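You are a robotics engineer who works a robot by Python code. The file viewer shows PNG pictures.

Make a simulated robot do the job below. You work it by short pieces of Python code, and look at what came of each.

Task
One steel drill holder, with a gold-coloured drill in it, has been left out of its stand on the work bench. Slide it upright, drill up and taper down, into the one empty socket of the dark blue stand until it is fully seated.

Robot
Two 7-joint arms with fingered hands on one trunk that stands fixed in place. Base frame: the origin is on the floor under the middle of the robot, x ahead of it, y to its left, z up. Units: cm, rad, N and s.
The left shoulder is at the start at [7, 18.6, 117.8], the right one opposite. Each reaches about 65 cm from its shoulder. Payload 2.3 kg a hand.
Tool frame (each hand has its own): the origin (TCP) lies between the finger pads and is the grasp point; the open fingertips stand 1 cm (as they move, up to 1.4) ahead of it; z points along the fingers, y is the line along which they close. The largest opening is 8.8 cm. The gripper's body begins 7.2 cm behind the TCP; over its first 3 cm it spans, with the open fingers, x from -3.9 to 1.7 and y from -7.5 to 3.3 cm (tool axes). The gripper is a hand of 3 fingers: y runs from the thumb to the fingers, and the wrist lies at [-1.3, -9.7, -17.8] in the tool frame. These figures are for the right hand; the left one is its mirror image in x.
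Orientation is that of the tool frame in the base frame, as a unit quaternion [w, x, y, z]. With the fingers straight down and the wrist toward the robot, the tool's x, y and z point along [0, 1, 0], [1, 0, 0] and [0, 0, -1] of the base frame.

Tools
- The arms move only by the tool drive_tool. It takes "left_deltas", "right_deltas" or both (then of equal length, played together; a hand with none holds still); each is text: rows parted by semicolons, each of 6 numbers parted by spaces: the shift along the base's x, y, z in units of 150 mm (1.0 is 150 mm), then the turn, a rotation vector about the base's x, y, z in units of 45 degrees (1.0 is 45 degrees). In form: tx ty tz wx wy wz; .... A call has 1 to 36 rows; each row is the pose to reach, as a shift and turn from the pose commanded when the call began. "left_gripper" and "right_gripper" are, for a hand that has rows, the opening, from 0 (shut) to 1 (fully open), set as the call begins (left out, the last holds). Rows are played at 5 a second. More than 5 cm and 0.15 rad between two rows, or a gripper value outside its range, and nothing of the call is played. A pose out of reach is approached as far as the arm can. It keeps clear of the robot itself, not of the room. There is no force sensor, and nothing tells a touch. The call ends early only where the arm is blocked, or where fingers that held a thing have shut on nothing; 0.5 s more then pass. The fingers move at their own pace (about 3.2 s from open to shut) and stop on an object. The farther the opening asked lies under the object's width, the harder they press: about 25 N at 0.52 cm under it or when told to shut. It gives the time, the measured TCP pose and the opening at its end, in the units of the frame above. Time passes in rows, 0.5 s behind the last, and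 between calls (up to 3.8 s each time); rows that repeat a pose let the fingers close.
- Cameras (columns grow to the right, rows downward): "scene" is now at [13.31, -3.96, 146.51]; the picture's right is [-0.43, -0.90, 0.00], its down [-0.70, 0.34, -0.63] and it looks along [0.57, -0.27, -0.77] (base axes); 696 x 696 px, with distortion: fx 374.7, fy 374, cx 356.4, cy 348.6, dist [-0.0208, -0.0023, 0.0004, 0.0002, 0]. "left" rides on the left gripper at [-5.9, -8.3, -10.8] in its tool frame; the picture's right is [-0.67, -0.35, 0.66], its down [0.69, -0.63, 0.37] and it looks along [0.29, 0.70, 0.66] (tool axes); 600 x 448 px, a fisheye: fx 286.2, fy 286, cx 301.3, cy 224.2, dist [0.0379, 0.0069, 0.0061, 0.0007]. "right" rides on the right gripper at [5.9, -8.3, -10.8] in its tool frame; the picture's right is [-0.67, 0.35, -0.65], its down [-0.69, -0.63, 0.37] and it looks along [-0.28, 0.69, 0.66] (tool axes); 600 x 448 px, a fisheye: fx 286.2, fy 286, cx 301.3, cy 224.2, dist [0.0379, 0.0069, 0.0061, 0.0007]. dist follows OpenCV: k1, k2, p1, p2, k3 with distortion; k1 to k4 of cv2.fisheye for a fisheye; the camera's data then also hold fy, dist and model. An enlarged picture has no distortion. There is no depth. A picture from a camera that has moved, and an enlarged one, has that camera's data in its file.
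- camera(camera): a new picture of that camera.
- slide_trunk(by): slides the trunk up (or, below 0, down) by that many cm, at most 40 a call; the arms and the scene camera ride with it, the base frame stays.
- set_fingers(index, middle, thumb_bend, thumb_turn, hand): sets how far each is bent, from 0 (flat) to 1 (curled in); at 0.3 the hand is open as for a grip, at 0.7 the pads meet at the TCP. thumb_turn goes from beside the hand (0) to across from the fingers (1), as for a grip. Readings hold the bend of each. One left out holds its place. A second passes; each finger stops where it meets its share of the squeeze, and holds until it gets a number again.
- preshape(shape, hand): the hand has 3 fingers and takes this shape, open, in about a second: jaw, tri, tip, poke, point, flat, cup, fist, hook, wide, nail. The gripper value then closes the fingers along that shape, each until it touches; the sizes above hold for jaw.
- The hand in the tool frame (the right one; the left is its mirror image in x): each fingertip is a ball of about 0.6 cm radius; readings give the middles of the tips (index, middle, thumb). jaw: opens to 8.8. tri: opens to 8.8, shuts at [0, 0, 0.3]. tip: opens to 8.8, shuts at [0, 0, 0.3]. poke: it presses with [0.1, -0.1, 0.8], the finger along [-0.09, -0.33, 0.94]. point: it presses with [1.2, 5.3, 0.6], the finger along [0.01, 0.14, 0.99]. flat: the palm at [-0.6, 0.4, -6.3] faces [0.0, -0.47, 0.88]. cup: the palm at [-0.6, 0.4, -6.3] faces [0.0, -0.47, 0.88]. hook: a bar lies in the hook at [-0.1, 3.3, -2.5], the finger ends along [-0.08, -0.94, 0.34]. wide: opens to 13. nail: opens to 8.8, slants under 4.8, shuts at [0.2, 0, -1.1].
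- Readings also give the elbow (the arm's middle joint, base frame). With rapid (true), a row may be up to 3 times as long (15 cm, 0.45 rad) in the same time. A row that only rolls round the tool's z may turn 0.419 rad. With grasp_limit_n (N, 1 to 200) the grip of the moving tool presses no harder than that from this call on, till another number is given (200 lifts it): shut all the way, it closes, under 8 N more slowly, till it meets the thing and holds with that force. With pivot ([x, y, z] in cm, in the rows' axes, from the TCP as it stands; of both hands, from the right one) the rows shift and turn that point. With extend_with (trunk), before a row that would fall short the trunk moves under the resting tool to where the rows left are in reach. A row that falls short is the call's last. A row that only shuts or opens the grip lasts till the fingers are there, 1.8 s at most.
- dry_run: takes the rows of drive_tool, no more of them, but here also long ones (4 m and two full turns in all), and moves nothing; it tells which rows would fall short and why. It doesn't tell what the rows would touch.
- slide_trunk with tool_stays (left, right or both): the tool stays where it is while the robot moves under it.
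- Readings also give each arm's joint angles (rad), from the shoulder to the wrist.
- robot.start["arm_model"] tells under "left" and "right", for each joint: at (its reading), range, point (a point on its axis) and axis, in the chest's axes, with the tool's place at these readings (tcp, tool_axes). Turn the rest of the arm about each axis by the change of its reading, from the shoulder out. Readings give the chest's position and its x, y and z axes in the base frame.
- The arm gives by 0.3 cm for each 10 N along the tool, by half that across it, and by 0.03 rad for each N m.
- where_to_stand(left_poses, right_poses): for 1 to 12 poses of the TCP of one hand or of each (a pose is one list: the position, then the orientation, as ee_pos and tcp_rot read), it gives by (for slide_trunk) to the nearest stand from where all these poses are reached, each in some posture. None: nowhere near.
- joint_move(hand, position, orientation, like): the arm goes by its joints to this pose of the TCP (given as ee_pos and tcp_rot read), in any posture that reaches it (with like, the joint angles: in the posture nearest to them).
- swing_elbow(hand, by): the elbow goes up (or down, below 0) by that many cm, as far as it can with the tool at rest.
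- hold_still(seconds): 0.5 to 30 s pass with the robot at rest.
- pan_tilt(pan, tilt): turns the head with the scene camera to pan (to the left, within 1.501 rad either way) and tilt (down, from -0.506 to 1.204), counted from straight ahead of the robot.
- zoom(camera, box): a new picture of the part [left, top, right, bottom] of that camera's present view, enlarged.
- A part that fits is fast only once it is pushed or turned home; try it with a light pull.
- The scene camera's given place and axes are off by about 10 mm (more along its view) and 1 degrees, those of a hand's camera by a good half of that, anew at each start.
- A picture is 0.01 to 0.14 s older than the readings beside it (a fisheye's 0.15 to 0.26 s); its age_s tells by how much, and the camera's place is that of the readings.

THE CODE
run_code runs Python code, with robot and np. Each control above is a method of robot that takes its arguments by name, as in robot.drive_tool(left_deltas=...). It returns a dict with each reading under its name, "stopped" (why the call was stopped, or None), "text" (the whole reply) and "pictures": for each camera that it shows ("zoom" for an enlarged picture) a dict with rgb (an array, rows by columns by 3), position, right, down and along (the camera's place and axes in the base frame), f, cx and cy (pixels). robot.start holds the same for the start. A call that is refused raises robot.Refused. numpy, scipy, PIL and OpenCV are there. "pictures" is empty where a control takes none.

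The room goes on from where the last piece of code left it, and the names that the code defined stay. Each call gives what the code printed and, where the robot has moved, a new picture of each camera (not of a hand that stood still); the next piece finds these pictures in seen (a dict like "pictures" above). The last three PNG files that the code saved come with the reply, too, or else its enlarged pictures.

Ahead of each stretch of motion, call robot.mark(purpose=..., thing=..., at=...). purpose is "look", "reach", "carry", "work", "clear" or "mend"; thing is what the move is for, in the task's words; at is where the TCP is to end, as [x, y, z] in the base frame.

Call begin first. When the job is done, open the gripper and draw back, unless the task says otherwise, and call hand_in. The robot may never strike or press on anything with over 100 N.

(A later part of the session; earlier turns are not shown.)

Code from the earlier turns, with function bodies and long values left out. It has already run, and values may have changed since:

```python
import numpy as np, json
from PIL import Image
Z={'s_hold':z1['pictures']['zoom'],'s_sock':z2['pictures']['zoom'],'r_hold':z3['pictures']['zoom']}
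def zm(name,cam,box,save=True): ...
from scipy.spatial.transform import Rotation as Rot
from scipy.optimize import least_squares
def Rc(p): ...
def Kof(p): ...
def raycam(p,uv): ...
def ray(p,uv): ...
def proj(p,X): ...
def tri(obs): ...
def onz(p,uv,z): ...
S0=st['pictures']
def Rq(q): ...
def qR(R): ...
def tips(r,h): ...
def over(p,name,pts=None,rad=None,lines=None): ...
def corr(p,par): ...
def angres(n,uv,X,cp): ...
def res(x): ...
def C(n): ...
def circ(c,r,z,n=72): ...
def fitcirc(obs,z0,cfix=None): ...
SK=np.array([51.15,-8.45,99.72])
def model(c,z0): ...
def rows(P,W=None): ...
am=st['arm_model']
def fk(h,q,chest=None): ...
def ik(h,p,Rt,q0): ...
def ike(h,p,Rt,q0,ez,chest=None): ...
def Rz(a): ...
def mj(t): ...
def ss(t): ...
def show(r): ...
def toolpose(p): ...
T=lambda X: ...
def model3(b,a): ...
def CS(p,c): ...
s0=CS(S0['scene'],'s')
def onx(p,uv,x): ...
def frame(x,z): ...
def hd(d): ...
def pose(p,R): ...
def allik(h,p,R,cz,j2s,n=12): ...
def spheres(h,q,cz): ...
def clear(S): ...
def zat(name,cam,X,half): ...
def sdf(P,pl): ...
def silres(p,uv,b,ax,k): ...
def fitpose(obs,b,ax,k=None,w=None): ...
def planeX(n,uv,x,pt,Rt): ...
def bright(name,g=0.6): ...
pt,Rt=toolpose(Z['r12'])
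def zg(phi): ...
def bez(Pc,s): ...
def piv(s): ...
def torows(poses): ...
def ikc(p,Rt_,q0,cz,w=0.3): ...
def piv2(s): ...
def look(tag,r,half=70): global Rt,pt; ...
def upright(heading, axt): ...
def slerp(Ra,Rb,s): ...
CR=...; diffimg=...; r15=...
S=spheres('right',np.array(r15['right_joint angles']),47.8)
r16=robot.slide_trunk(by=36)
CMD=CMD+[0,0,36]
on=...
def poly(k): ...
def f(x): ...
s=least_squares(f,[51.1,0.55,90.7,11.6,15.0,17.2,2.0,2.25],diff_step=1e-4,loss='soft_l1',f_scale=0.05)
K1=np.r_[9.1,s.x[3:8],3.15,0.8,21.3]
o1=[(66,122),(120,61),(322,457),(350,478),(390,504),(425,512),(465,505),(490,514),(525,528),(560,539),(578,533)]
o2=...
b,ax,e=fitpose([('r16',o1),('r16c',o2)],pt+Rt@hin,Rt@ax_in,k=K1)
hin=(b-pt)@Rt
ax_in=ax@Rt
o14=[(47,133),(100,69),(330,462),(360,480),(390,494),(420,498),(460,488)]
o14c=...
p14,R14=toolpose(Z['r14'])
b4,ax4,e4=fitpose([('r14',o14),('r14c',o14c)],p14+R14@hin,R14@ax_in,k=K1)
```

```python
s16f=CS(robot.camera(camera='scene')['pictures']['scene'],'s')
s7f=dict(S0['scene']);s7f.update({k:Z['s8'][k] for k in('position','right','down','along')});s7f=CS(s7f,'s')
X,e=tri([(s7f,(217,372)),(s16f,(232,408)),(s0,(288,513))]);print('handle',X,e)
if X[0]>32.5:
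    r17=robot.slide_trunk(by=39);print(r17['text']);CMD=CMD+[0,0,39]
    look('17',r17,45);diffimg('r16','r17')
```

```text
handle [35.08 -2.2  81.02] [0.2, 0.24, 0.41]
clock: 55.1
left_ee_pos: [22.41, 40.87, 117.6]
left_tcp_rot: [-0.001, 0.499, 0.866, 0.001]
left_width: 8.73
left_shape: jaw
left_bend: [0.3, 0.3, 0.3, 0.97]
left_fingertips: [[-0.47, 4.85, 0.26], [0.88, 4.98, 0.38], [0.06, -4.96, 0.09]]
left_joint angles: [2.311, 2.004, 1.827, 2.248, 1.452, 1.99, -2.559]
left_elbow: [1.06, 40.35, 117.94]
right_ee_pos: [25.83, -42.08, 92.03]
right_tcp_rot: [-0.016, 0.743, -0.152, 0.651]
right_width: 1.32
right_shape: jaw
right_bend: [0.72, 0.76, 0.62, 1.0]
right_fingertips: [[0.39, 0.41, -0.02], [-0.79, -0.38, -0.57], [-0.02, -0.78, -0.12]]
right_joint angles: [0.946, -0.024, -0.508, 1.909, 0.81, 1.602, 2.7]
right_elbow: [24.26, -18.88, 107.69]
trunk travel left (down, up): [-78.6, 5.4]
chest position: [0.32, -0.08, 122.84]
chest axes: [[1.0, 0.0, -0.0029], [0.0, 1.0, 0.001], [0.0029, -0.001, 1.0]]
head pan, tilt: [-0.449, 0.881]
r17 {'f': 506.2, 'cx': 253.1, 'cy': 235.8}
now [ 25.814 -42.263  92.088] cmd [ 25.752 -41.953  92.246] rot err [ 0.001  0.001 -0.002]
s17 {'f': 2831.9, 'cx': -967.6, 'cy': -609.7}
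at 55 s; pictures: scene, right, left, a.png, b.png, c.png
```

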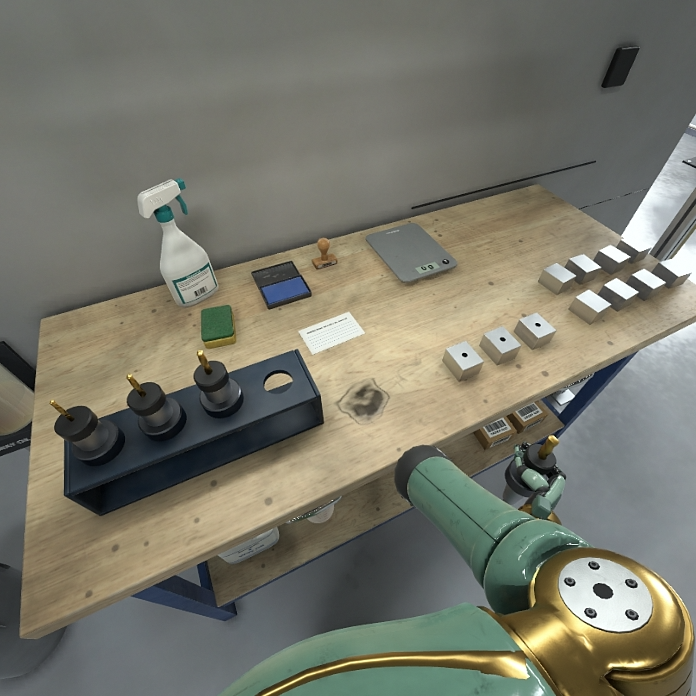

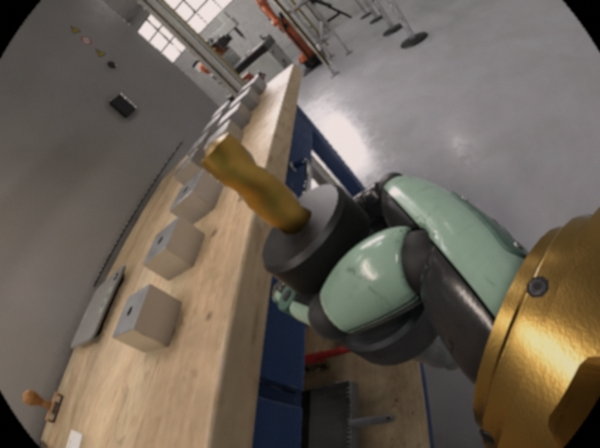

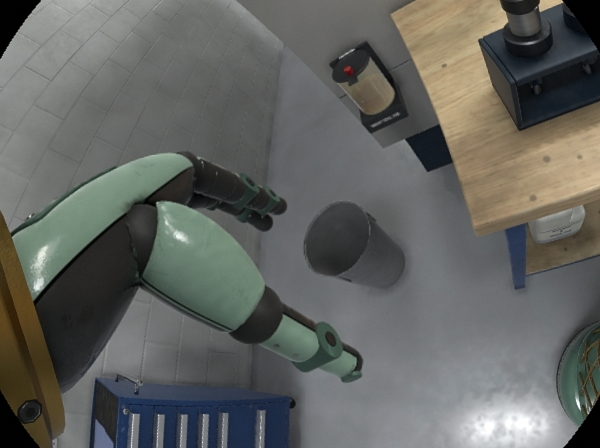

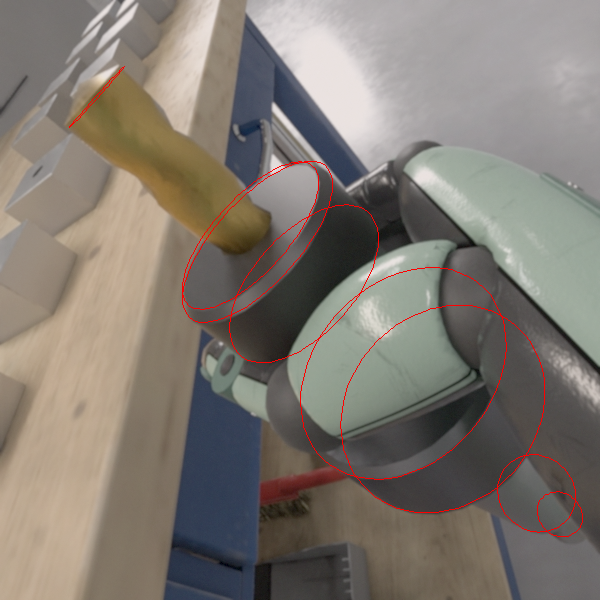

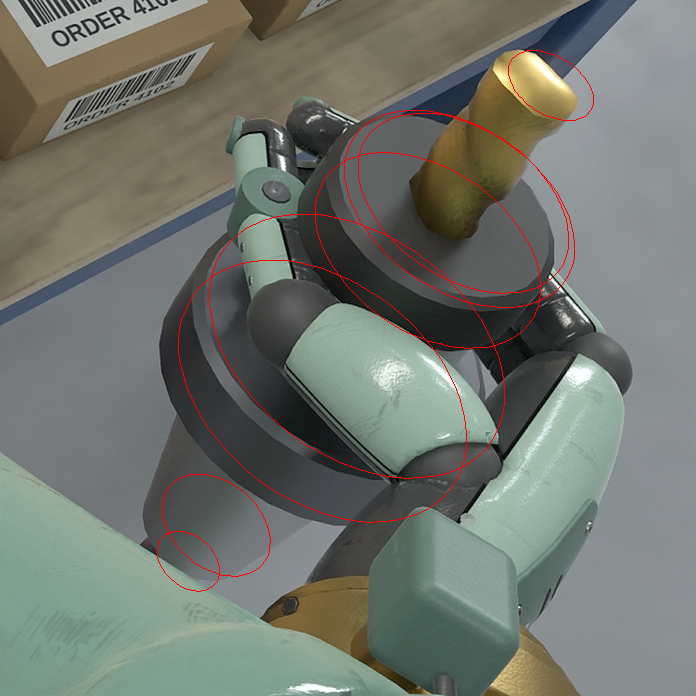

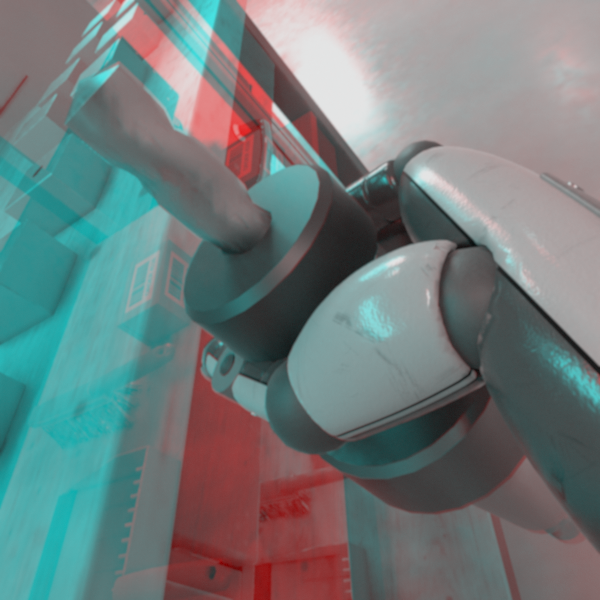

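```python
hin=hin+[0,-0.1,-0.15];nb=np.array([0.781,0.002,-3.482]);ax_in=(nb-hin)/np.linalg.norm(nb-hin);print(ax_in)
gin=hin+13.3*ax_in;g0=CMD+CR@gin;CRa=CR.copy()
HDG=58;Rs=upright(-10,ax_in);gE=np.array([51.15,-8.45,101.3+13.3])
ctrl=[g0,g0+[2,-3,14],[26,-47,117],[40,-38,118],[49,-18,117.5],gE]
ss_=np.linspace(0,1,400);pts_=np.array([bez(ctrl,s) for s in ss_]);al=np.r_[0,np.cumsum(np.linalg.norm(np.diff(pts_,axis=0),axis=1))];print('len',al[-1])
def carry(u):
    g=bez(ctrl,np.interp(u*al[-1],al,ss_))
    R=Rz((HDG+10)*(1-(1-u)**1.4))@slerp(CRa,Rs,ss(u/0.35))
    return g-R@gin,R
BOX=[([33.8,-115,74],[98,34.4,90]),([45,-14,90],[57,24,99.8]),([48,-2.7,90],[54.3,22,112.5]),([38,-110,90],[60,-37,94.5])]
q=np.array(r17['right_joint angles'])
for u in np.linspace(0,1,17)[1:]:
    p,R=carry(u);q,e=ikc(p,R,q,122.8);S=spheres('right',q,122.8)
    Sh=np.array([np.r_[p+R@(hin+ax_in*h),r] for r,h in[(0.8,0.6),(1.6,4),(3.4,10.3)]])
    print((p+R@hin).round(1),q.round(2),round(e,2),'elbow',S[8,:3].round(0),'wrist',S[6,:3].round(0),'clear arm',clear(S).round(1),'holder',clear(Sh).round(1))
def trap(N,ra=0.25):
    t=(np.arange(N)+.5)/N;v=ss(t/ra)*ss((1-t)/ra);return np.cumsum(v)/v.sum()
poses=[carry(min(u,1)) for u in trap(36)]
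print(np.linalg.norm(np.diff([p for p,R in poses],axis=0),axis=1).max())
print(robot.dry_run(right_deltas=torows(poses))['text'])
pe,Re=poses[-1]
print(robot.dry_run(right_deltas=torows(poses[1::2]+[(pe-[0,0,z],Re) for z in(3,6,9,11)]))['text'])
```

```text
[ 0.992 -0.118 -0.034]
len 63.484942357940504
[ 21.5 -40.8  82.5] [ 0.97 -0.   -0.63  2.05  0.71  1.72  2.83] 0.0 elbow [ 25. -20. 108.] wrist [ 10. -31.  99.] clear arm 8.6 holder 8.2
[ 22.4 -41.9  86.3] [ 0.99  0.04 -0.75  2.14  0.64  1.86  2.94] 0.0 elbow [ 25. -21. 109.] wrist [  9. -33. 103.] clear arm 10.6 holder 9.0
[ 23.8 -42.8  90. ] [ 1.04  0.1  -0.86  2.2   0.56  2.    3.  ] 0.0 elbow [ 26. -23. 110.] wrist [  9. -35. 106.] clear arm 12.0 holder 8.9
[ 25.8 -43.1  93.7] [ 1.14  0.09 -0.98  2.22  0.47  2.01  3.  ] 1.32 elbow [ 27. -22. 112.] wrist [ 12. -36. 108.] clear arm 12.8 holder 8.3
[ 28.2 -42.5  96.9] [ 1.25  0.05 -1.09  2.25  0.36  2.01  3.  ] 2.25 elbow [ 28. -22. 115.] wrist [ 14. -37. 111.] clear arm 14.7 holder 8.5
[ 30.9 -40.9  99.4] [ 1.36 -0.03 -1.2   2.29  0.23  2.01  3.  ] 2.49 elbow [ 29. -20. 117.] wrist [ 16. -36. 113.] clear arm 16.6 holder 8.2
[ 33.6 -38.6 101.1] [ 1.44 -0.12 -1.27  2.32  0.13  2.01  3.  ] 2.15 elbow [ 30. -18. 119.] wrist [ 19. -35. 115.] clear arm 18.1 holder 7.6
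[ 36.3 -35.9 102.2] [ 1.49 -0.22 -1.31  2.33  0.07  2.01  3.  ] 1.45 elbow [ 30. -16. 120.] wrist [ 20. -34. 117.] clear arm 17.3 holder 7.8
[ 38.8 -32.9 102.9] [ 1.83 -0.17 -1.09  2.34 -0.26  2.01  2.61] 0.02 elbow [ 29. -17. 128.] wrist [ 21. -33. 118.] clear arm 19.2 holder 9.1
[ 41.1 -29.7 103.3] [ 1.86 -0.29 -1.05  2.32 -0.25  1.92  2.63] 0.0 elbow [ 29. -14. 128.] wrist [ 24. -32. 118.] clear arm 19.5 holder 11.1
[ 43.3 -26.4 103.4] [ 1.9  -0.4  -0.99  2.28 -0.24  1.83  2.63] 0.0 elbow [ 28. -11. 129.] wrist [ 26. -29. 118.] clear arm 18.4 holder 12.4
[ 45.3 -23.  103.4] [ 2.06 -0.4  -0.78  2.23 -0.3   1.69  2.47] 0.0 elbow [ 27. -11. 132.] wrist [ 28. -27. 118.] clear arm 14.9 holder 9.1
[ 47.1 -19.4 103.2] [ 2.16 -0.4  -0.61  2.17 -0.31  1.56  2.37] 0.0 elbow [ 26. -11. 133.] wrist [ 30. -25. 118.] clear arm 11.4 holder 5.9
[ 48.7 -15.8 102.8] [ 2.21 -0.4  -0.46  2.09 -0.29  1.45  2.28] 0.0 elbow [ 25. -10. 134.] wrist [ 32. -22. 117.] clear arm 8.0 holder 3.2
[ 50.1 -12.2 102.2] [ 2.23 -0.4  -0.32  2.   -0.26  1.34  2.2 ] 0.0 elbow [ 25. -10. 134.] wrist [ 34. -19. 117.] clear arm 4.8 holder 2.2
[ 51.2  -8.4 101.3] [ 2.22 -0.4  -0.19  1.91 -0.19  1.24  2.09] 0.0 elbow [ 25. -10. 134.] wrist [ 35. -15. 116.] clear arm 2.5 holder 1.3
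2.3967632771225844
every row is in reach
right fingertips at the last pose, as now bent (base frame): [[53.3, -5.7, 115.8], [52.2, -5.7, 114.7], [52.2, -5.1, 115.5]]
every row is in reach
right fingertips at the last pose, as now bent (base frame): [[53.3, -5.7, 104.8], [52.2, -5.7, 103.7], [52.2, -5.1, 104.5]]
at 55 s; pictures: scene
```

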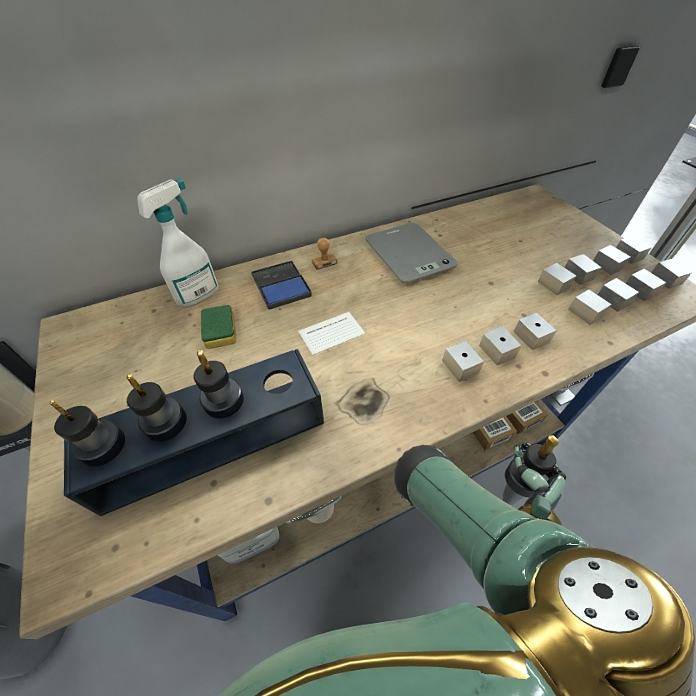

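```python
rg=np.array(am['right']['range'])
def ikl(p,Rt_,q0,cz):
    ch=np.array([0.46,0,cz])
    def f(q):
        a_,b_,_=fk('right',q,ch);m=np.minimum(q-rg[:,0],rg[:,1]-q)
        return np.r_[10*(a_-p),300*Rot.from_matrix(b_@Rt_.T).as_rotvec(),(q-q0),0.5*np.maximum(0,0.45-m)]
    s=least_squares(f,np.clip(q0,rg[:,0]+1e-4,rg[:,1]-1e-4),bounds=(rg[:,0],rg[:,1]));return s.x,np.abs(s.fun[:6]).max()/10
def mk(ctrl,yawf):
    pts_=np.array([bez(ctrl,s) for s in ss_]);al=np.r_[0,np.cumsum(np.linalg.norm(np.diff(pts_,axis=0),axis=1))]
    def c(u):
        u=min(u,1);g=bez(ctrl,np.interp(u*al[-1],al,ss_));R=Rz((HDG+10)*yawf(u))@slerp(CRa,Rs,ss(u/0.6));return g-R@gin,R
    return c,al[-1]
V={'orig':mk(ctrl,lambda u:1-(1-u)**1.4),
'late':mk(ctrl,lambda u:ss((u-0.25)/0.75)),
'late_fwd':mk([g0,g0+[3,-2,11],[28,-46,112],[44,-40,115],[51,-20,118],gE],lambda u:ss((u-0.3)/0.7)),
'late_out':mk([g0,g0+[3,-6,10],[28,-53,112],[46,-44,115],[52,-22,118],gE],lambda u:ss((u-0.3)/0.7)),
'lin_out':mk([g0,g0+[3,-6,10],[28,-53,112],[46,-44,115],[52,-22,118],gE],lambda u:u),
'neg':mk([g0,g0+[3,-4,10],[28,-50,112],[46,-42,115],[52,-22,118],gE],lambda u:ss((u-0.3)/0.7)*1.2-0.2*ss(u/0.3))}
for k,(c,L) in V.items():
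    q=np.array(r17['right_joint angles']);Q=[q];E=[];cl=[]
    for u in np.linspace(0,1,25)[1:]:
        p,R=c(u);q,e=ikl(p,R,q,122.8);Q.append(q);E.append(e)
        cl.append(min(clear(spheres('right',q,122.8)),clear(np.array([np.r_[p+R@(hin+ax_in*h),r] for r,h in[(0.8,0.6),(1.6,4),(3.4,10.3)]]))))
    Q=np.array(Q);print(k,round(L),'err',round(max(E),2),'min margin',np.minimum(Q-rg[:,0],rg[:,1]-Q).min(0).round(2),'max step',np.abs(np.diff(Q,axis=0)).max().round(2),'clear',np.round(cl[:18],1).min(),np.round(cl[-5:],1))
    print('    ',robot.dry_run(right_deltas=torows([c(u) for u in trap(36)]))['text'].split('\n')[0])
```

```text
orig 63 err 2.36 min margin [0.74 0.   1.25 0.17 2.05 0.   0.  ] max step 0.48 clear 7.7 [4.9 3.2 2.4 1.9 1.3]
     every row is in reach
late 63 err 0.43 min margin [0.74 0.   1.46 0.   2.05 0.3  0.04] max step 0.15 clear 7.7 [4.9 3.2 2.4 1.9 1.3]
     right hand would fall short: row 13, 14, 15, 16, 17, 18, 19, 20 (row 13: joint 4 at its end (1 is at the shoulder); short by 0.5 cm and 0.0 rad; another posture of the arm reaches the last pose; with extend_with the robot looks for a place from which the rows are in reach)
late_fwd 61 err 0.0 min margin [0.75 0.   1.8  0.11 2.05 0.36 0.22] max step 0.11 clear 4.1 [4.8 3.  2.3 1.9 1.3]
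     every row is in reach
late_out 67 err 0.0 min margin [0.75 0.   1.65 0.28 2.05 0.4  0.19] max step 0.12 clear 3.7 [5.6 3.4 2.2 1.9 1.3]
     every row is in reach
lin_out 67 err 0.0 min margin [0.75 0.   1.41 0.39 2.05 0.18 0.07] max step 0.13 clear 3.8 [5.6 3.4 2.2 1.9 1.3]
     every row is in reach
neg 64 err 0.0 min margin [0.74 0.06 1.85 0.24 2.05 0.41 0.25] max step 0.13 clear 3.7 [5.2 3.2 2.2 1.9 1.3]
     every row is in reach
at 55 s; pictures: scene
```

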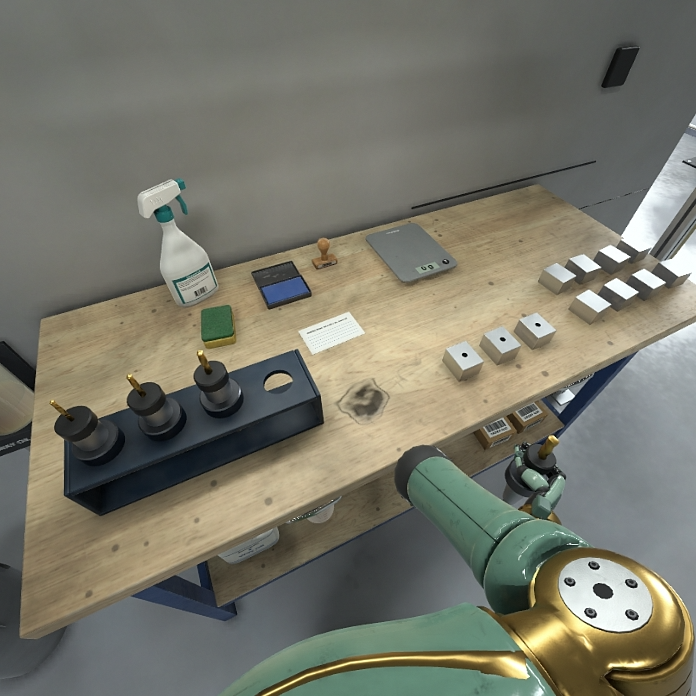

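```python
c,L=mk([g0,g0+[2.5,-6,11],[27,-52,114],[46,-43,116],[52,-22,118],gE],lambda u:ss((u-0.33)/0.67))
poses=[c(u) for u in trap(36)]
cl=[clear(np.array([np.r_[p+R@(hin+ax_in*h),r] for r,h in[(0.8,0.6),(1.6,4),(3.4,10.3)]])) for p,R in poses];print(L,np.round(cl,1))
dr=robot.dry_run(right_deltas=torows(poses));print(dr['text'])
if dr['text'].startswith('every row') and min(cl[:24])>3.5:
    robot.mark(purpose='carry',thing='steel drill holder',at=[float(v) for v in poses[-1][0]-[0,0,10.7]])
    r18=robot.drive_tool(right_deltas=torows(poses));CMD,CR=poses[-1];show(r18)
    look('18',r18,70);diffimg('r17','r18')
```

```text
66.95362924197127 [ 8.4  8.4  8.3  8.1  7.9  7.8  7.9  8.2  7.9  7.5  6.6  6.2  6.4  5.5  4.8  4.9  5.5  6.2  6.7  7.4  8.4  9.7 11.2 12.2 10.   7.8  5.7  3.8  2.5
  2.1  1.9  1.6  1.5  1.3  1.3  1.3]
every row is in reach
right fingertips at the last pose, as now bent (base frame): [[53.3, -5.7, 115.8], [52.2, -5.7, 114.7], [52.2, -5.1, 115.5]]
stopped None
clock 63.5
right_ee_pos [52.83, -5.49, 115.56]
right_tcp_rot [-0.376, 0.647, 0.31, 0.586]
right_width 1.36
right_shape jaw
right_bend [0.72, 0.76, 0.62, 1.0]
right_fingertips [[0.43, 0.36, -0.12], [-0.9, -0.34, -0.63], [-0.02, -0.78, -0.12]]
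right_joint angles [2.26, -0.122, 0.035, 1.953, -0.278, 1.199, 1.784]
right_elbow [26.07, -15.41, 135.47]
right joints allow a turn about the tool's z of [2.618, -2.269]
chest position [0.75, 0.18, 122.77]
r18 {'f': 506.2, 'cx': 253.1, 'cy': 235.8}
now [ 52.978  -5.48  115.436] cmd [ 52.9    -5.471 115.426] rot err [0.005 0.005 0.006]
s18 {'f': 1849.7, 'cx': 796.5, 'cy': 440.8}
at 63 s; pictures: scene, right, a.png, b.png, c.png
```

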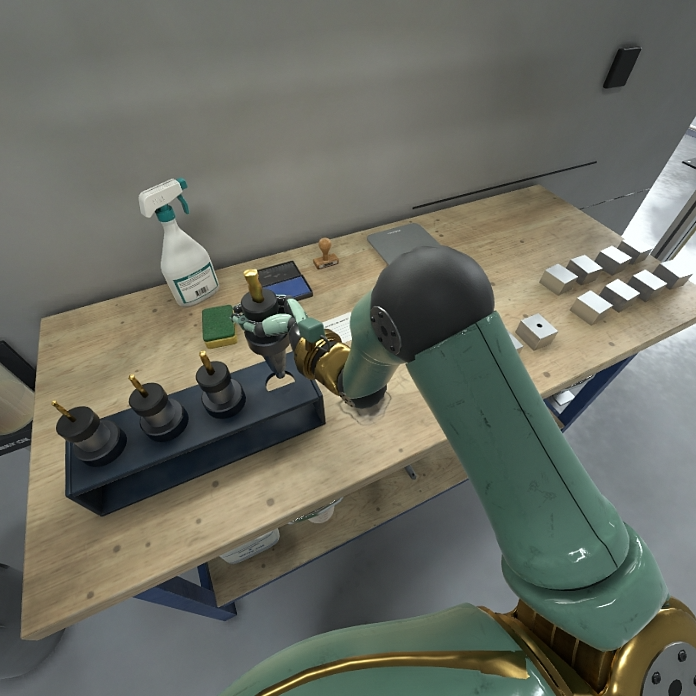

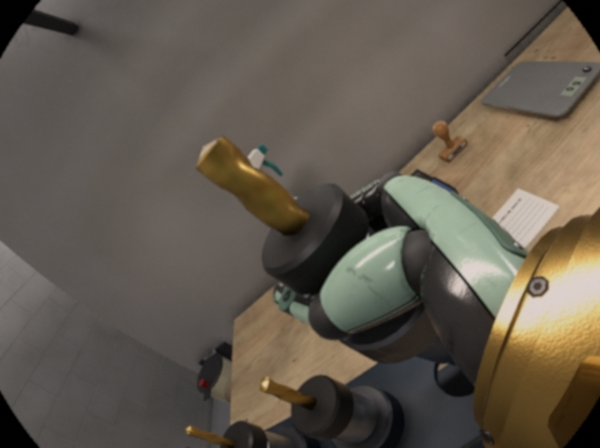

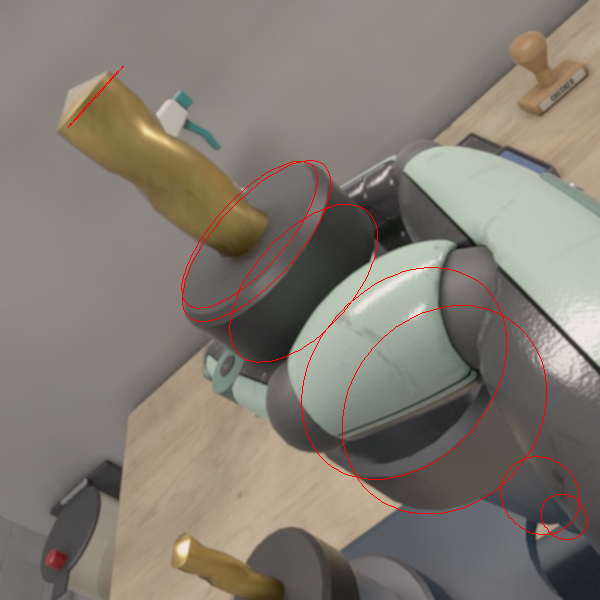

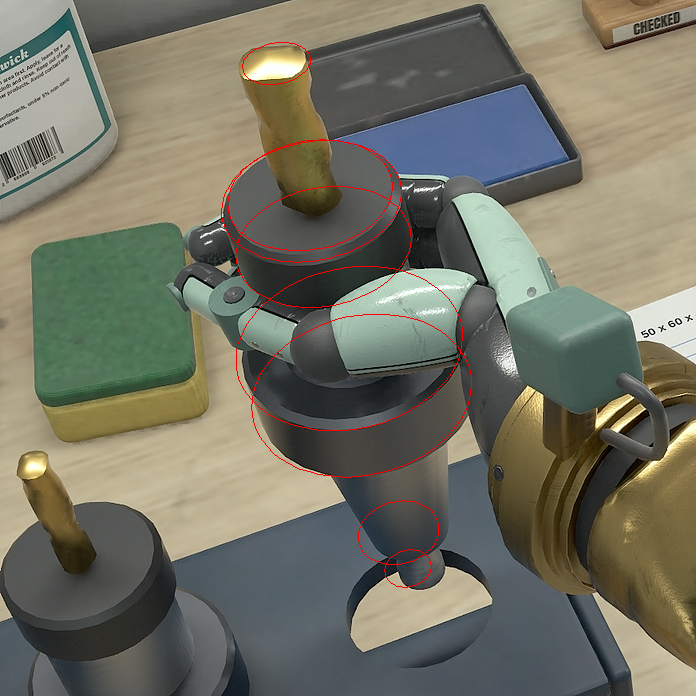

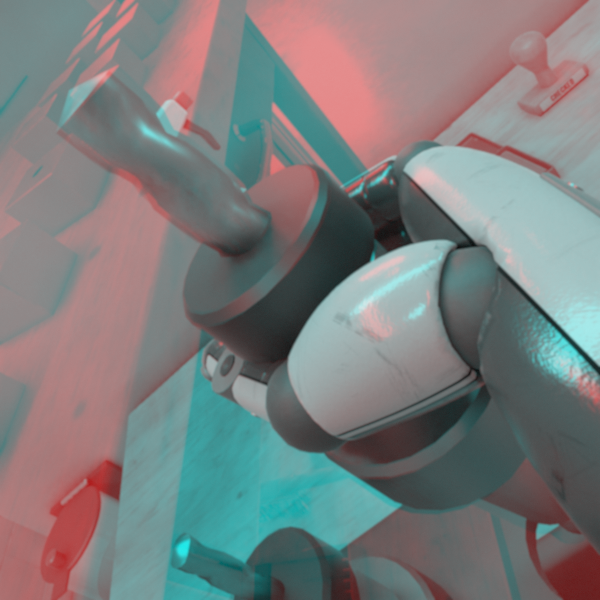

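```python
zm('r18d','right',[370,310,490,430],False);bright('r18d',0.5)
zm('r18c','right',[245,170,405,330],False);bright('r18c',0.5);Image.fromarray(Z['r18c']['rgb']).save('a.png')
over(C('r18d'),'b',lines=[circ(SK,2.43,SK[2])])
zm('s18d','scene',[235,315,320,400],False);bright('s18d',0.65);over(C('s18d'),'c',lines=[circ(SK,2.43,SK[2])])
```

```text
r18d {'f': 873.8, 'cx': -210.4, 'cy': -274.2}
r18c {'f': 998.5, 'cx': 206.8, 'cy': 198.8}
s18d {'f': 3055.9, 'cx': 992.7, 'cy': 275.2}
at 63 s; pictures: a.png, b.png, c.png
```

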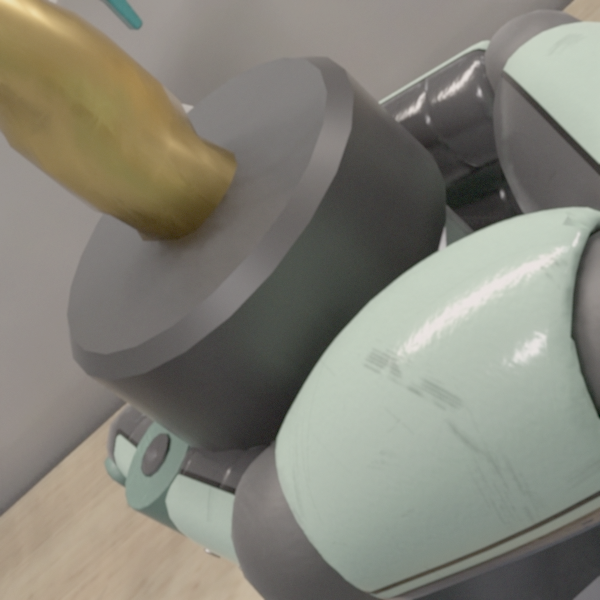

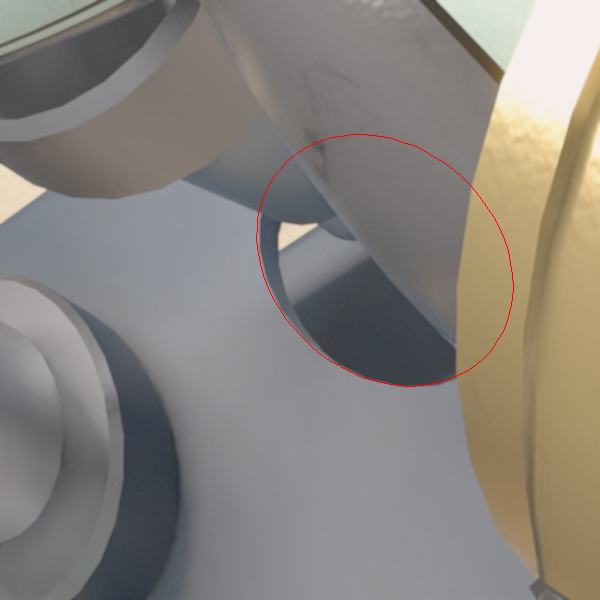

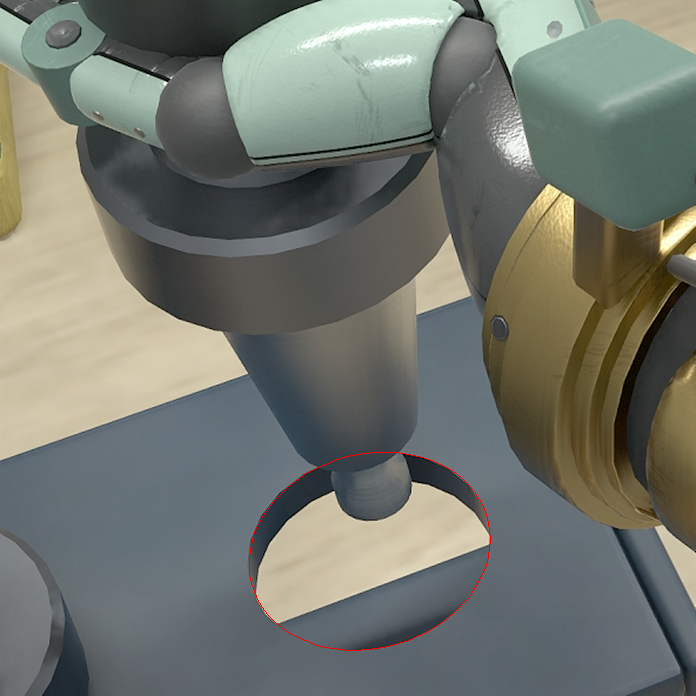

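```python
o1=[(57,132),(109,70),(350,478),(390,503),(425,510)]
o2=[(68,325),(75,275),(100,222),(205,97),(250,71),(295,57),(330,57),(352,78),(390,115),(432,156),(446,200),(88,375),(135,409),(190,445)]
o3=[(20,175),(110,199),(160,190),(220,197),(270,218),(305,224),(340,237)]
o4=[(78,160),(100,225),(128,285),(185,322),(440,252),(250,378),(295,445),(416,330),(417,420),(332,485),(411,483),(372,520)]
o5=[(223,205),(250,162),(360,144),(400,185),(410,235),(241,65),(308,55)]
b,ax,e=fitpose([('r18',o1),('r18c',o2),('r18d',o3),('s18d',o4),('s18',o5)],pt+Rt@hin,Rt@ax_in,k=K1)
print(b,ax,e.round(2));hin=(b-pt)@Rt;ax_in=ax@Rt
print('flange bottom',b+ax*9.1,'in tool',hin,ax_in,hin+ax_in*15.04)
b2,ax2,e2=fitpose([('r18',o1),('r18c',o2),('r18d',o3)],b,ax,k=K1);print('hand only',b2,ax2,b2+ax2*9.1)
# lowest parts of the hand when seated
Rf=upright(HDG,ax_in);pf=np.array([51.15,-8.45,90.65])-Rf@hin
for nm,x in [('body corner',[-3.9,3.3,-7.2]),('body corner',[-3.9,-3,-7.2]),('body corner',[-3.9,-7.5,-10.2]),('cuff centre',[-1.3,-5.2,-11.8]),('wrist',[-1.3,-9.7,-17.8]),('open middle',[-2.4,6.2,0])]:
    print(nm,(pf+Rf@np.array(x)).round(1))
p=C('s18');cc=pt+Rt@np.array([-1.3,-5.2,-11.8]);print(proj(p,cc),p['f']/((cc-p['position'])@p['along']))
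```

```text
[ 51.235  -8.862 101.329] [-0.004  0.026  1.   ] [ 0.08  0.08  0.07  0.06 -0.03 -0.02 -0.03 -0.04 -0.03 -0.06 -0.05 -0.03 -0.05 -0.04 -0.04 -0.04 -0.    0.01 -0.01 -0.05 -0.03 -0.02 -0.02 -0.02
 -0.07  0.01 -0.03 -0.01  0.02 -0.    0.05 -0.01 -0.05 -0.03 -0.03  0.03  0.03  0.13 -0.02  0.08  0.07  0.01 -0.03 -0.04  0.15]
flange bottom [ 51.197  -8.626 110.426] in tool [-14.074   2.067  -3.332] [ 0.99  -0.142 -0.013] [ 0.812 -0.069 -3.522]
hand only [ 51.322  -8.825 101.307] [-0.008  0.026  1.   ] [ 51.248  -8.592 110.404]
body corner [ 51.4 -13.  100.6]
body corner [ 46.1  -9.7 101.5]
body corner [ 40.8  -9.9 102.2]
cuff centre [ 42.2 -12.6 104.4]
wrist [ 35.2 -15.4 105.1]
open middle [ 57.9  -8.6 101.6]
[[604.074 461.435]] 39.93696376092878
at 63 s; pictures: none, as the robot has not moved
```

```python
# commanded pose that gives the wanted measured pose (same small offsets as now)
dRm=Rt@CR.T;dpm=0.5*((pt-CMD)+(np.array(r18['right_ee_pos'])-CMD))
Rf=upright(HDG,ax_in);Rcmd=dRm.T@Rf
pf=np.array([51.13,-8.47,90.5])-Rf@hin-dpm;print(pf,CMD,Rot.from_matrix(Rcmd@CR.T).as_rotvec())
N=18;t=np.arange(1,N+1)/N
v=ss((t-0.5/N)/0.2)*(0.12+0.88*ss((1-t)/0.5));sz=np.cumsum(v)/v.sum()
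poses=[(np.r_[CMD[:2]+(pf-CMD)[:2]*ss(ti/0.3),CMD[2]+(pf-CMD)[2]*s],slerp(CR,Rcmd,ss(ti/0.3))) for ti,s in zip(t,sz)]
print(np.round([p[2] for p,R in poses],2))
dr=robot.dry_run(right_deltas=torows(poses));print(dr['text'])
if dr['text'].startswith('every row'):
    robot.mark(purpose='work',thing='steel drill holder into the empty socket of the dark blue stand',at=[float(x) for x in pf])
    r19=robot.drive_tool(right_deltas=torows(poses));CMD,CR=poses[-1];show(r19)
    look('19',r19,58);diffimg('r18','r19')
    over(C('s19'),'b',lines=model3(np.array([51.13,-8.47,90.7]),np.array([0,0,1.]))[2:]+model3(np.array([51.11,0.47,90.7]),np.array([0,0,1.]))[2:])
```

```text
[ 52.947  -5.453 104.61 ] [ 52.9    -5.471 115.426] [ 0.026  0.004 -0.006]
[115.38 115.03 114.32 113.41 112.49 111.57 110.66 109.74 108.83 107.94 107.12 106.41 105.83 105.39 105.07 104.86 104.72 104.61]
every row is in reach
right fingertips at the last pose, as now bent (base frame): [[53.2, -5.7, 105.1], [52.2, -5.7, 103.9], [52.2, -5.1, 104.7]]
stopped None
clock 67.1
right_ee_pos [53.01, -5.42, 104.81]
right_tcp_rot [-0.38, 0.646, 0.3, 0.59]
right_width 1.37
right_shape jaw
right_bend [0.72, 0.76, 0.62, 1.0]
right_fingertips [[0.43, 0.36, -0.12], [-0.9, -0.34, -0.63], [0.02, -0.75, -0.05]]
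right_joint angles [1.808, -0.105, 0.028, 1.679, -0.262, 1.358, 1.702]
right_elbow [29.51, -16.05, 125.63]
right joints allow a turn about the tool's z of [1.047, -1.222]
chest position [0.63, 0.29, 122.94]
r19 {'f': 506.2, 'cx': 253.1, 'cy': 235.8}
now [ 53.047  -5.644 104.81 ] cmd [ 52.947  -5.453 104.61 ] rot err [-0.003  0.003  0.001]
s19 {'f': 2235.3, 'cx': 811.1, 'cy': 195.6}
at 67 s; pictures: scene, right, a.png, c.png, b.png
```

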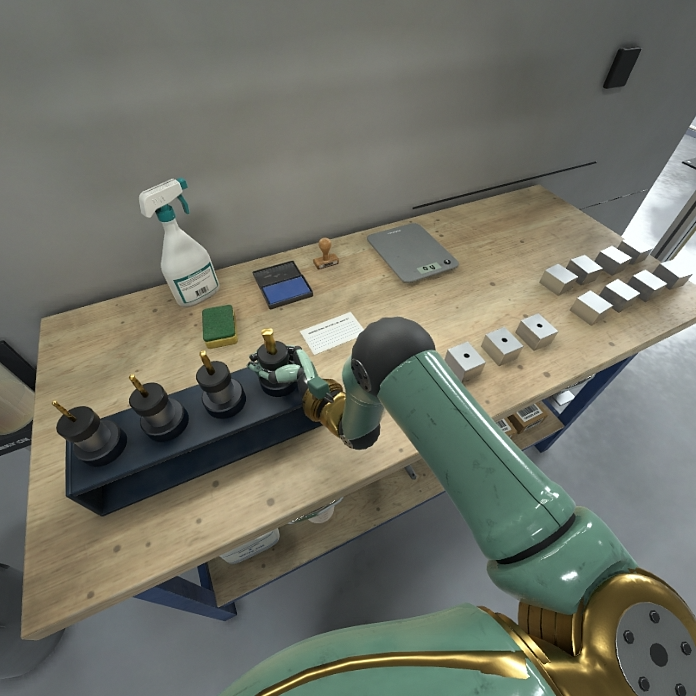

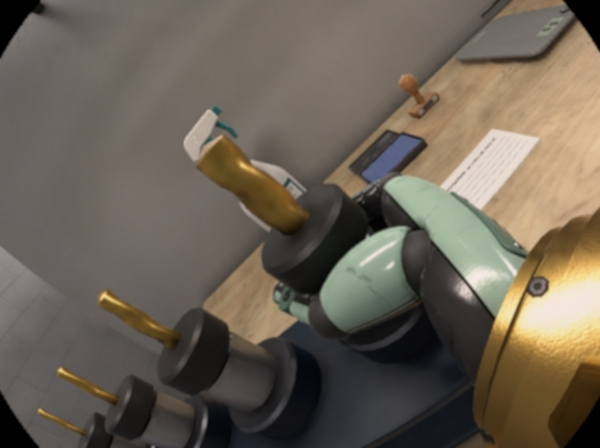

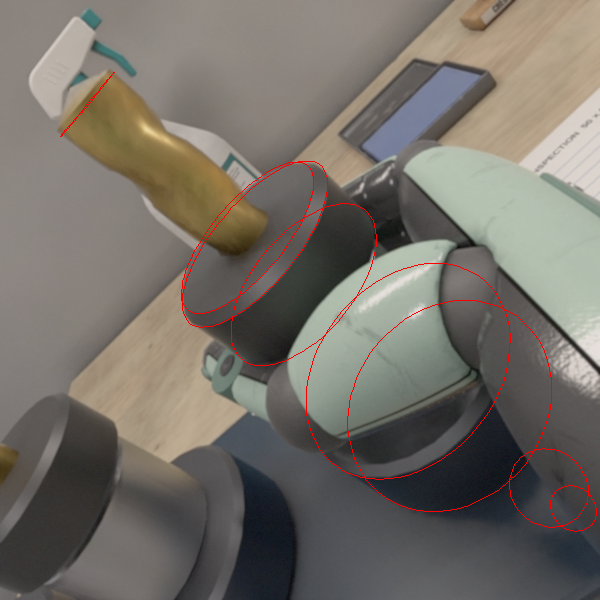

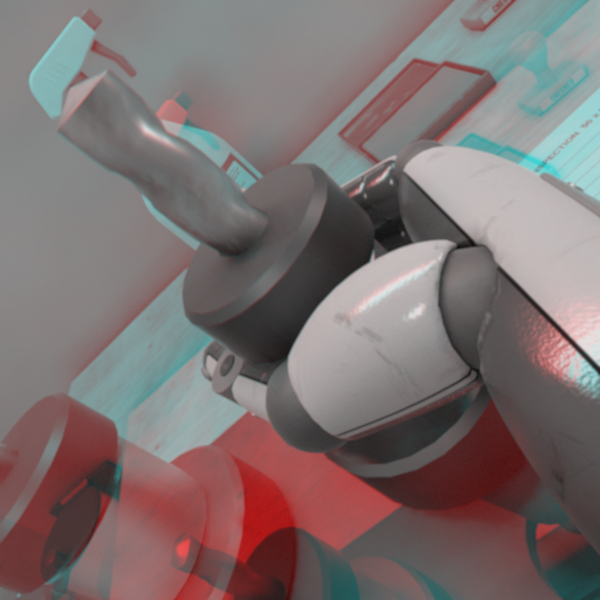

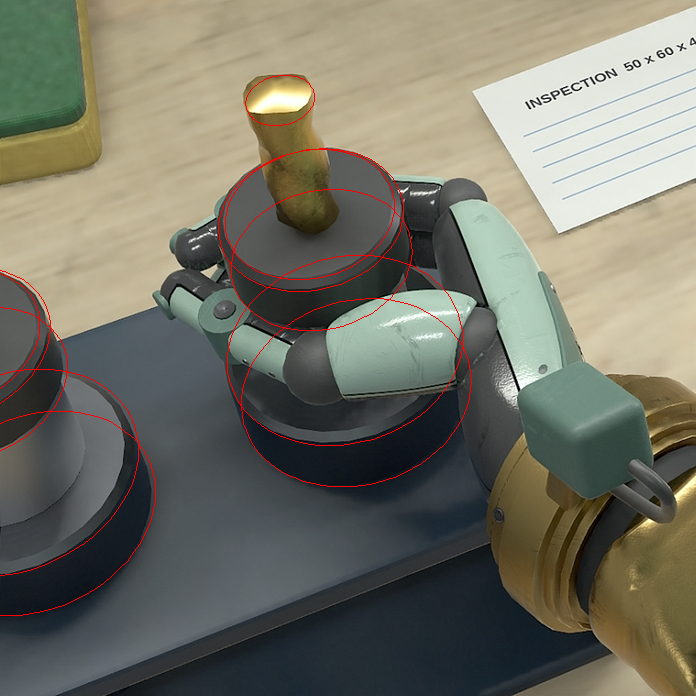

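```python
back=-hd(HDG);end=CMD+back*13+[0,0,7]
N=10;t=np.arange(1,N+1)/N;s=ss(t)
P=np.array([back*13*x+[0,0,1.0*x+6*ss((x-0.45)/0.55)] for x in s])
dr=robot.dry_run(right_deltas=rows(P));print(dr['text'])
robot.mark(purpose='clear',thing='steel drill holder',at=[float(x) for x in end])
r20=robot.drive_tool(right_deltas=rows([[0,0,0]]),right_gripper=0.9);show(r20)
ft=np.array(r20['right_fingertips'])
if dr['text'].startswith('every row') and ft[:2,1].min()>3.2 and ft[2,1]<-3.2:
    r21=robot.drive_tool(right_deltas=rows(P),right_gripper=1.0);CMD=CMD+P[-1];show(r21)
```

```text
every row is in reach
right fingertips at the last pose, as now bent (base frame): [[46.3, -16.8, 112.1], [45.3, -16.7, 110.9], [45.4, -16.1, 111.7]]
stopped None
clock 69.4
right_ee_pos [52.98, -5.62, 104.51]
right_tcp_rot [-0.379, 0.647, 0.301, 0.588]
right_width 7.88
right_shape jaw
right_bend [0.34, 0.34, 0.33, 0.98]
right_fingertips [[0.48, 4.48, 0.3], [-0.89, 4.55, 0.35], [0.02, -4.56, 0.3]]
right_joint angles [1.792, -0.103, 0.024, 1.655, -0.265, 1.344, 1.705]
right_elbow [29.6, -16.41, 125.93]
right joints allow a turn about the tool's z of [1.047, -1.222]
chest position [0.37, 0.4, 122.84]
stopped None
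clock 71.7
right_ee_pos [46.08, -16.61, 111.52]
right_tcp_rot [-0.382, 0.647, 0.299, 0.589]
right_width 8.63
right_shape jaw
right_bend [0.31, 0.3, 0.33, 0.98]
right_fingertips [[0.49, 4.91, 0.19], [-0.86, 5.0, 0.32], [0.04, -4.99, 0.13]]
right_joint angles [2.114, 0.096, -0.321, 2.155, -0.621, 1.632, 1.841]
right_elbow [27.47, -21.39, 132.83]
right joints allow a turn about the tool's z of [0.873, -5.585]
chest position [0.33, 0.18, 122.81]
at 72 s; pictures: scene, right
```

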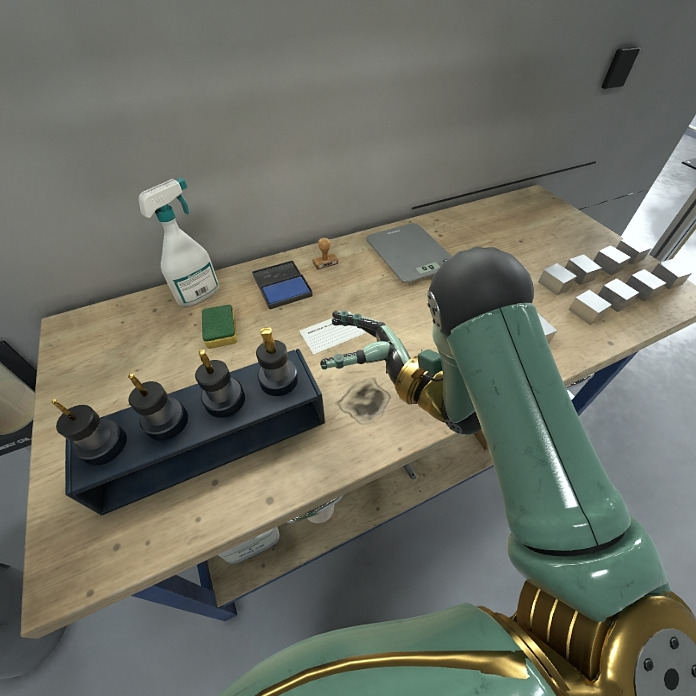

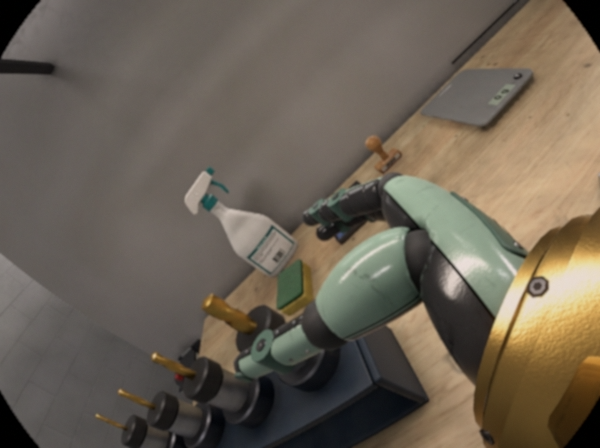

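```python
up=np.array([0,0,1.]);M=model3(np.array([51.13,-8.47,90.7]),up)[2:7]+model3(np.array([51.11,0.47,90.7]),up)[2:7]
zm('s21','scene',[185,315,330,460],False);bright('s21',0.7);over(C('s21'),'a',lines=M)
zm('r21','right',[170,268,350,448],False);bright('r21',0.6);over(C('r21'),'b',lines=M)
Image.fromarray(Z['s21']['rgb']).save('c.png')
sf=CS(robot.camera(camera='scene')['pictures']['scene'],'s')
s17f=dict(S0['scene']);s17f.update({k:Z['s19'][k] for k in('position','right','down','along')});s17f=CS(s17f,'s')
print('block holes at start',onz(s0,[(471,338),(510,322),(546,307)],94),'later',onz(s17f,[(466,355),(504,340),(540,325)],94))
```

```text
s21 {'f': 1785.0, 'cx': 821.7, 'cy': 161.1}
r21 {'f': 682.8, 'cx': 435.1, 'cy': -106.1}
block holes at start [[ 45.58  -43.855  94.   ]
 [ 45.659 -53.191  94.   ]
 [ 45.785 -62.567  94.   ]] later [[ 45.726 -43.771  94.   ]
 [ 45.586 -53.153  94.   ]
 [ 45.612 -62.879  94.   ]]
at 72 s; pictures: a.png, b.png, c.png
```

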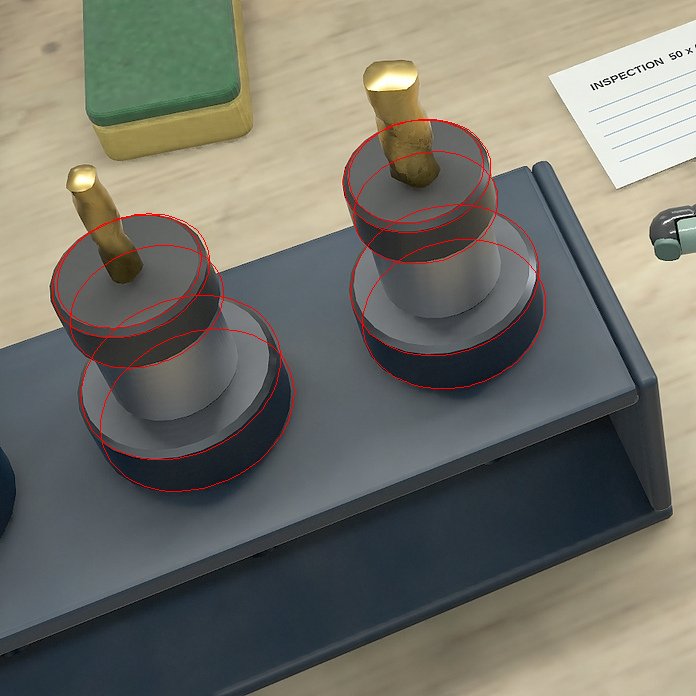

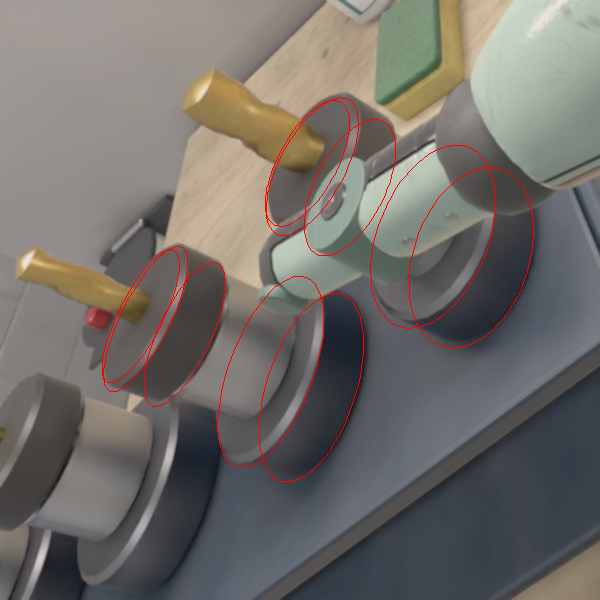

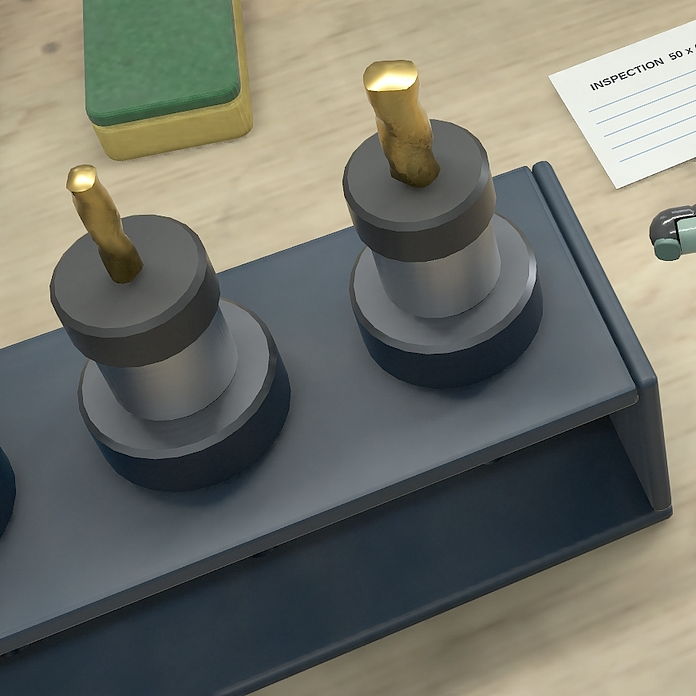

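Request:
hand_in()

```text
Handed in.
```

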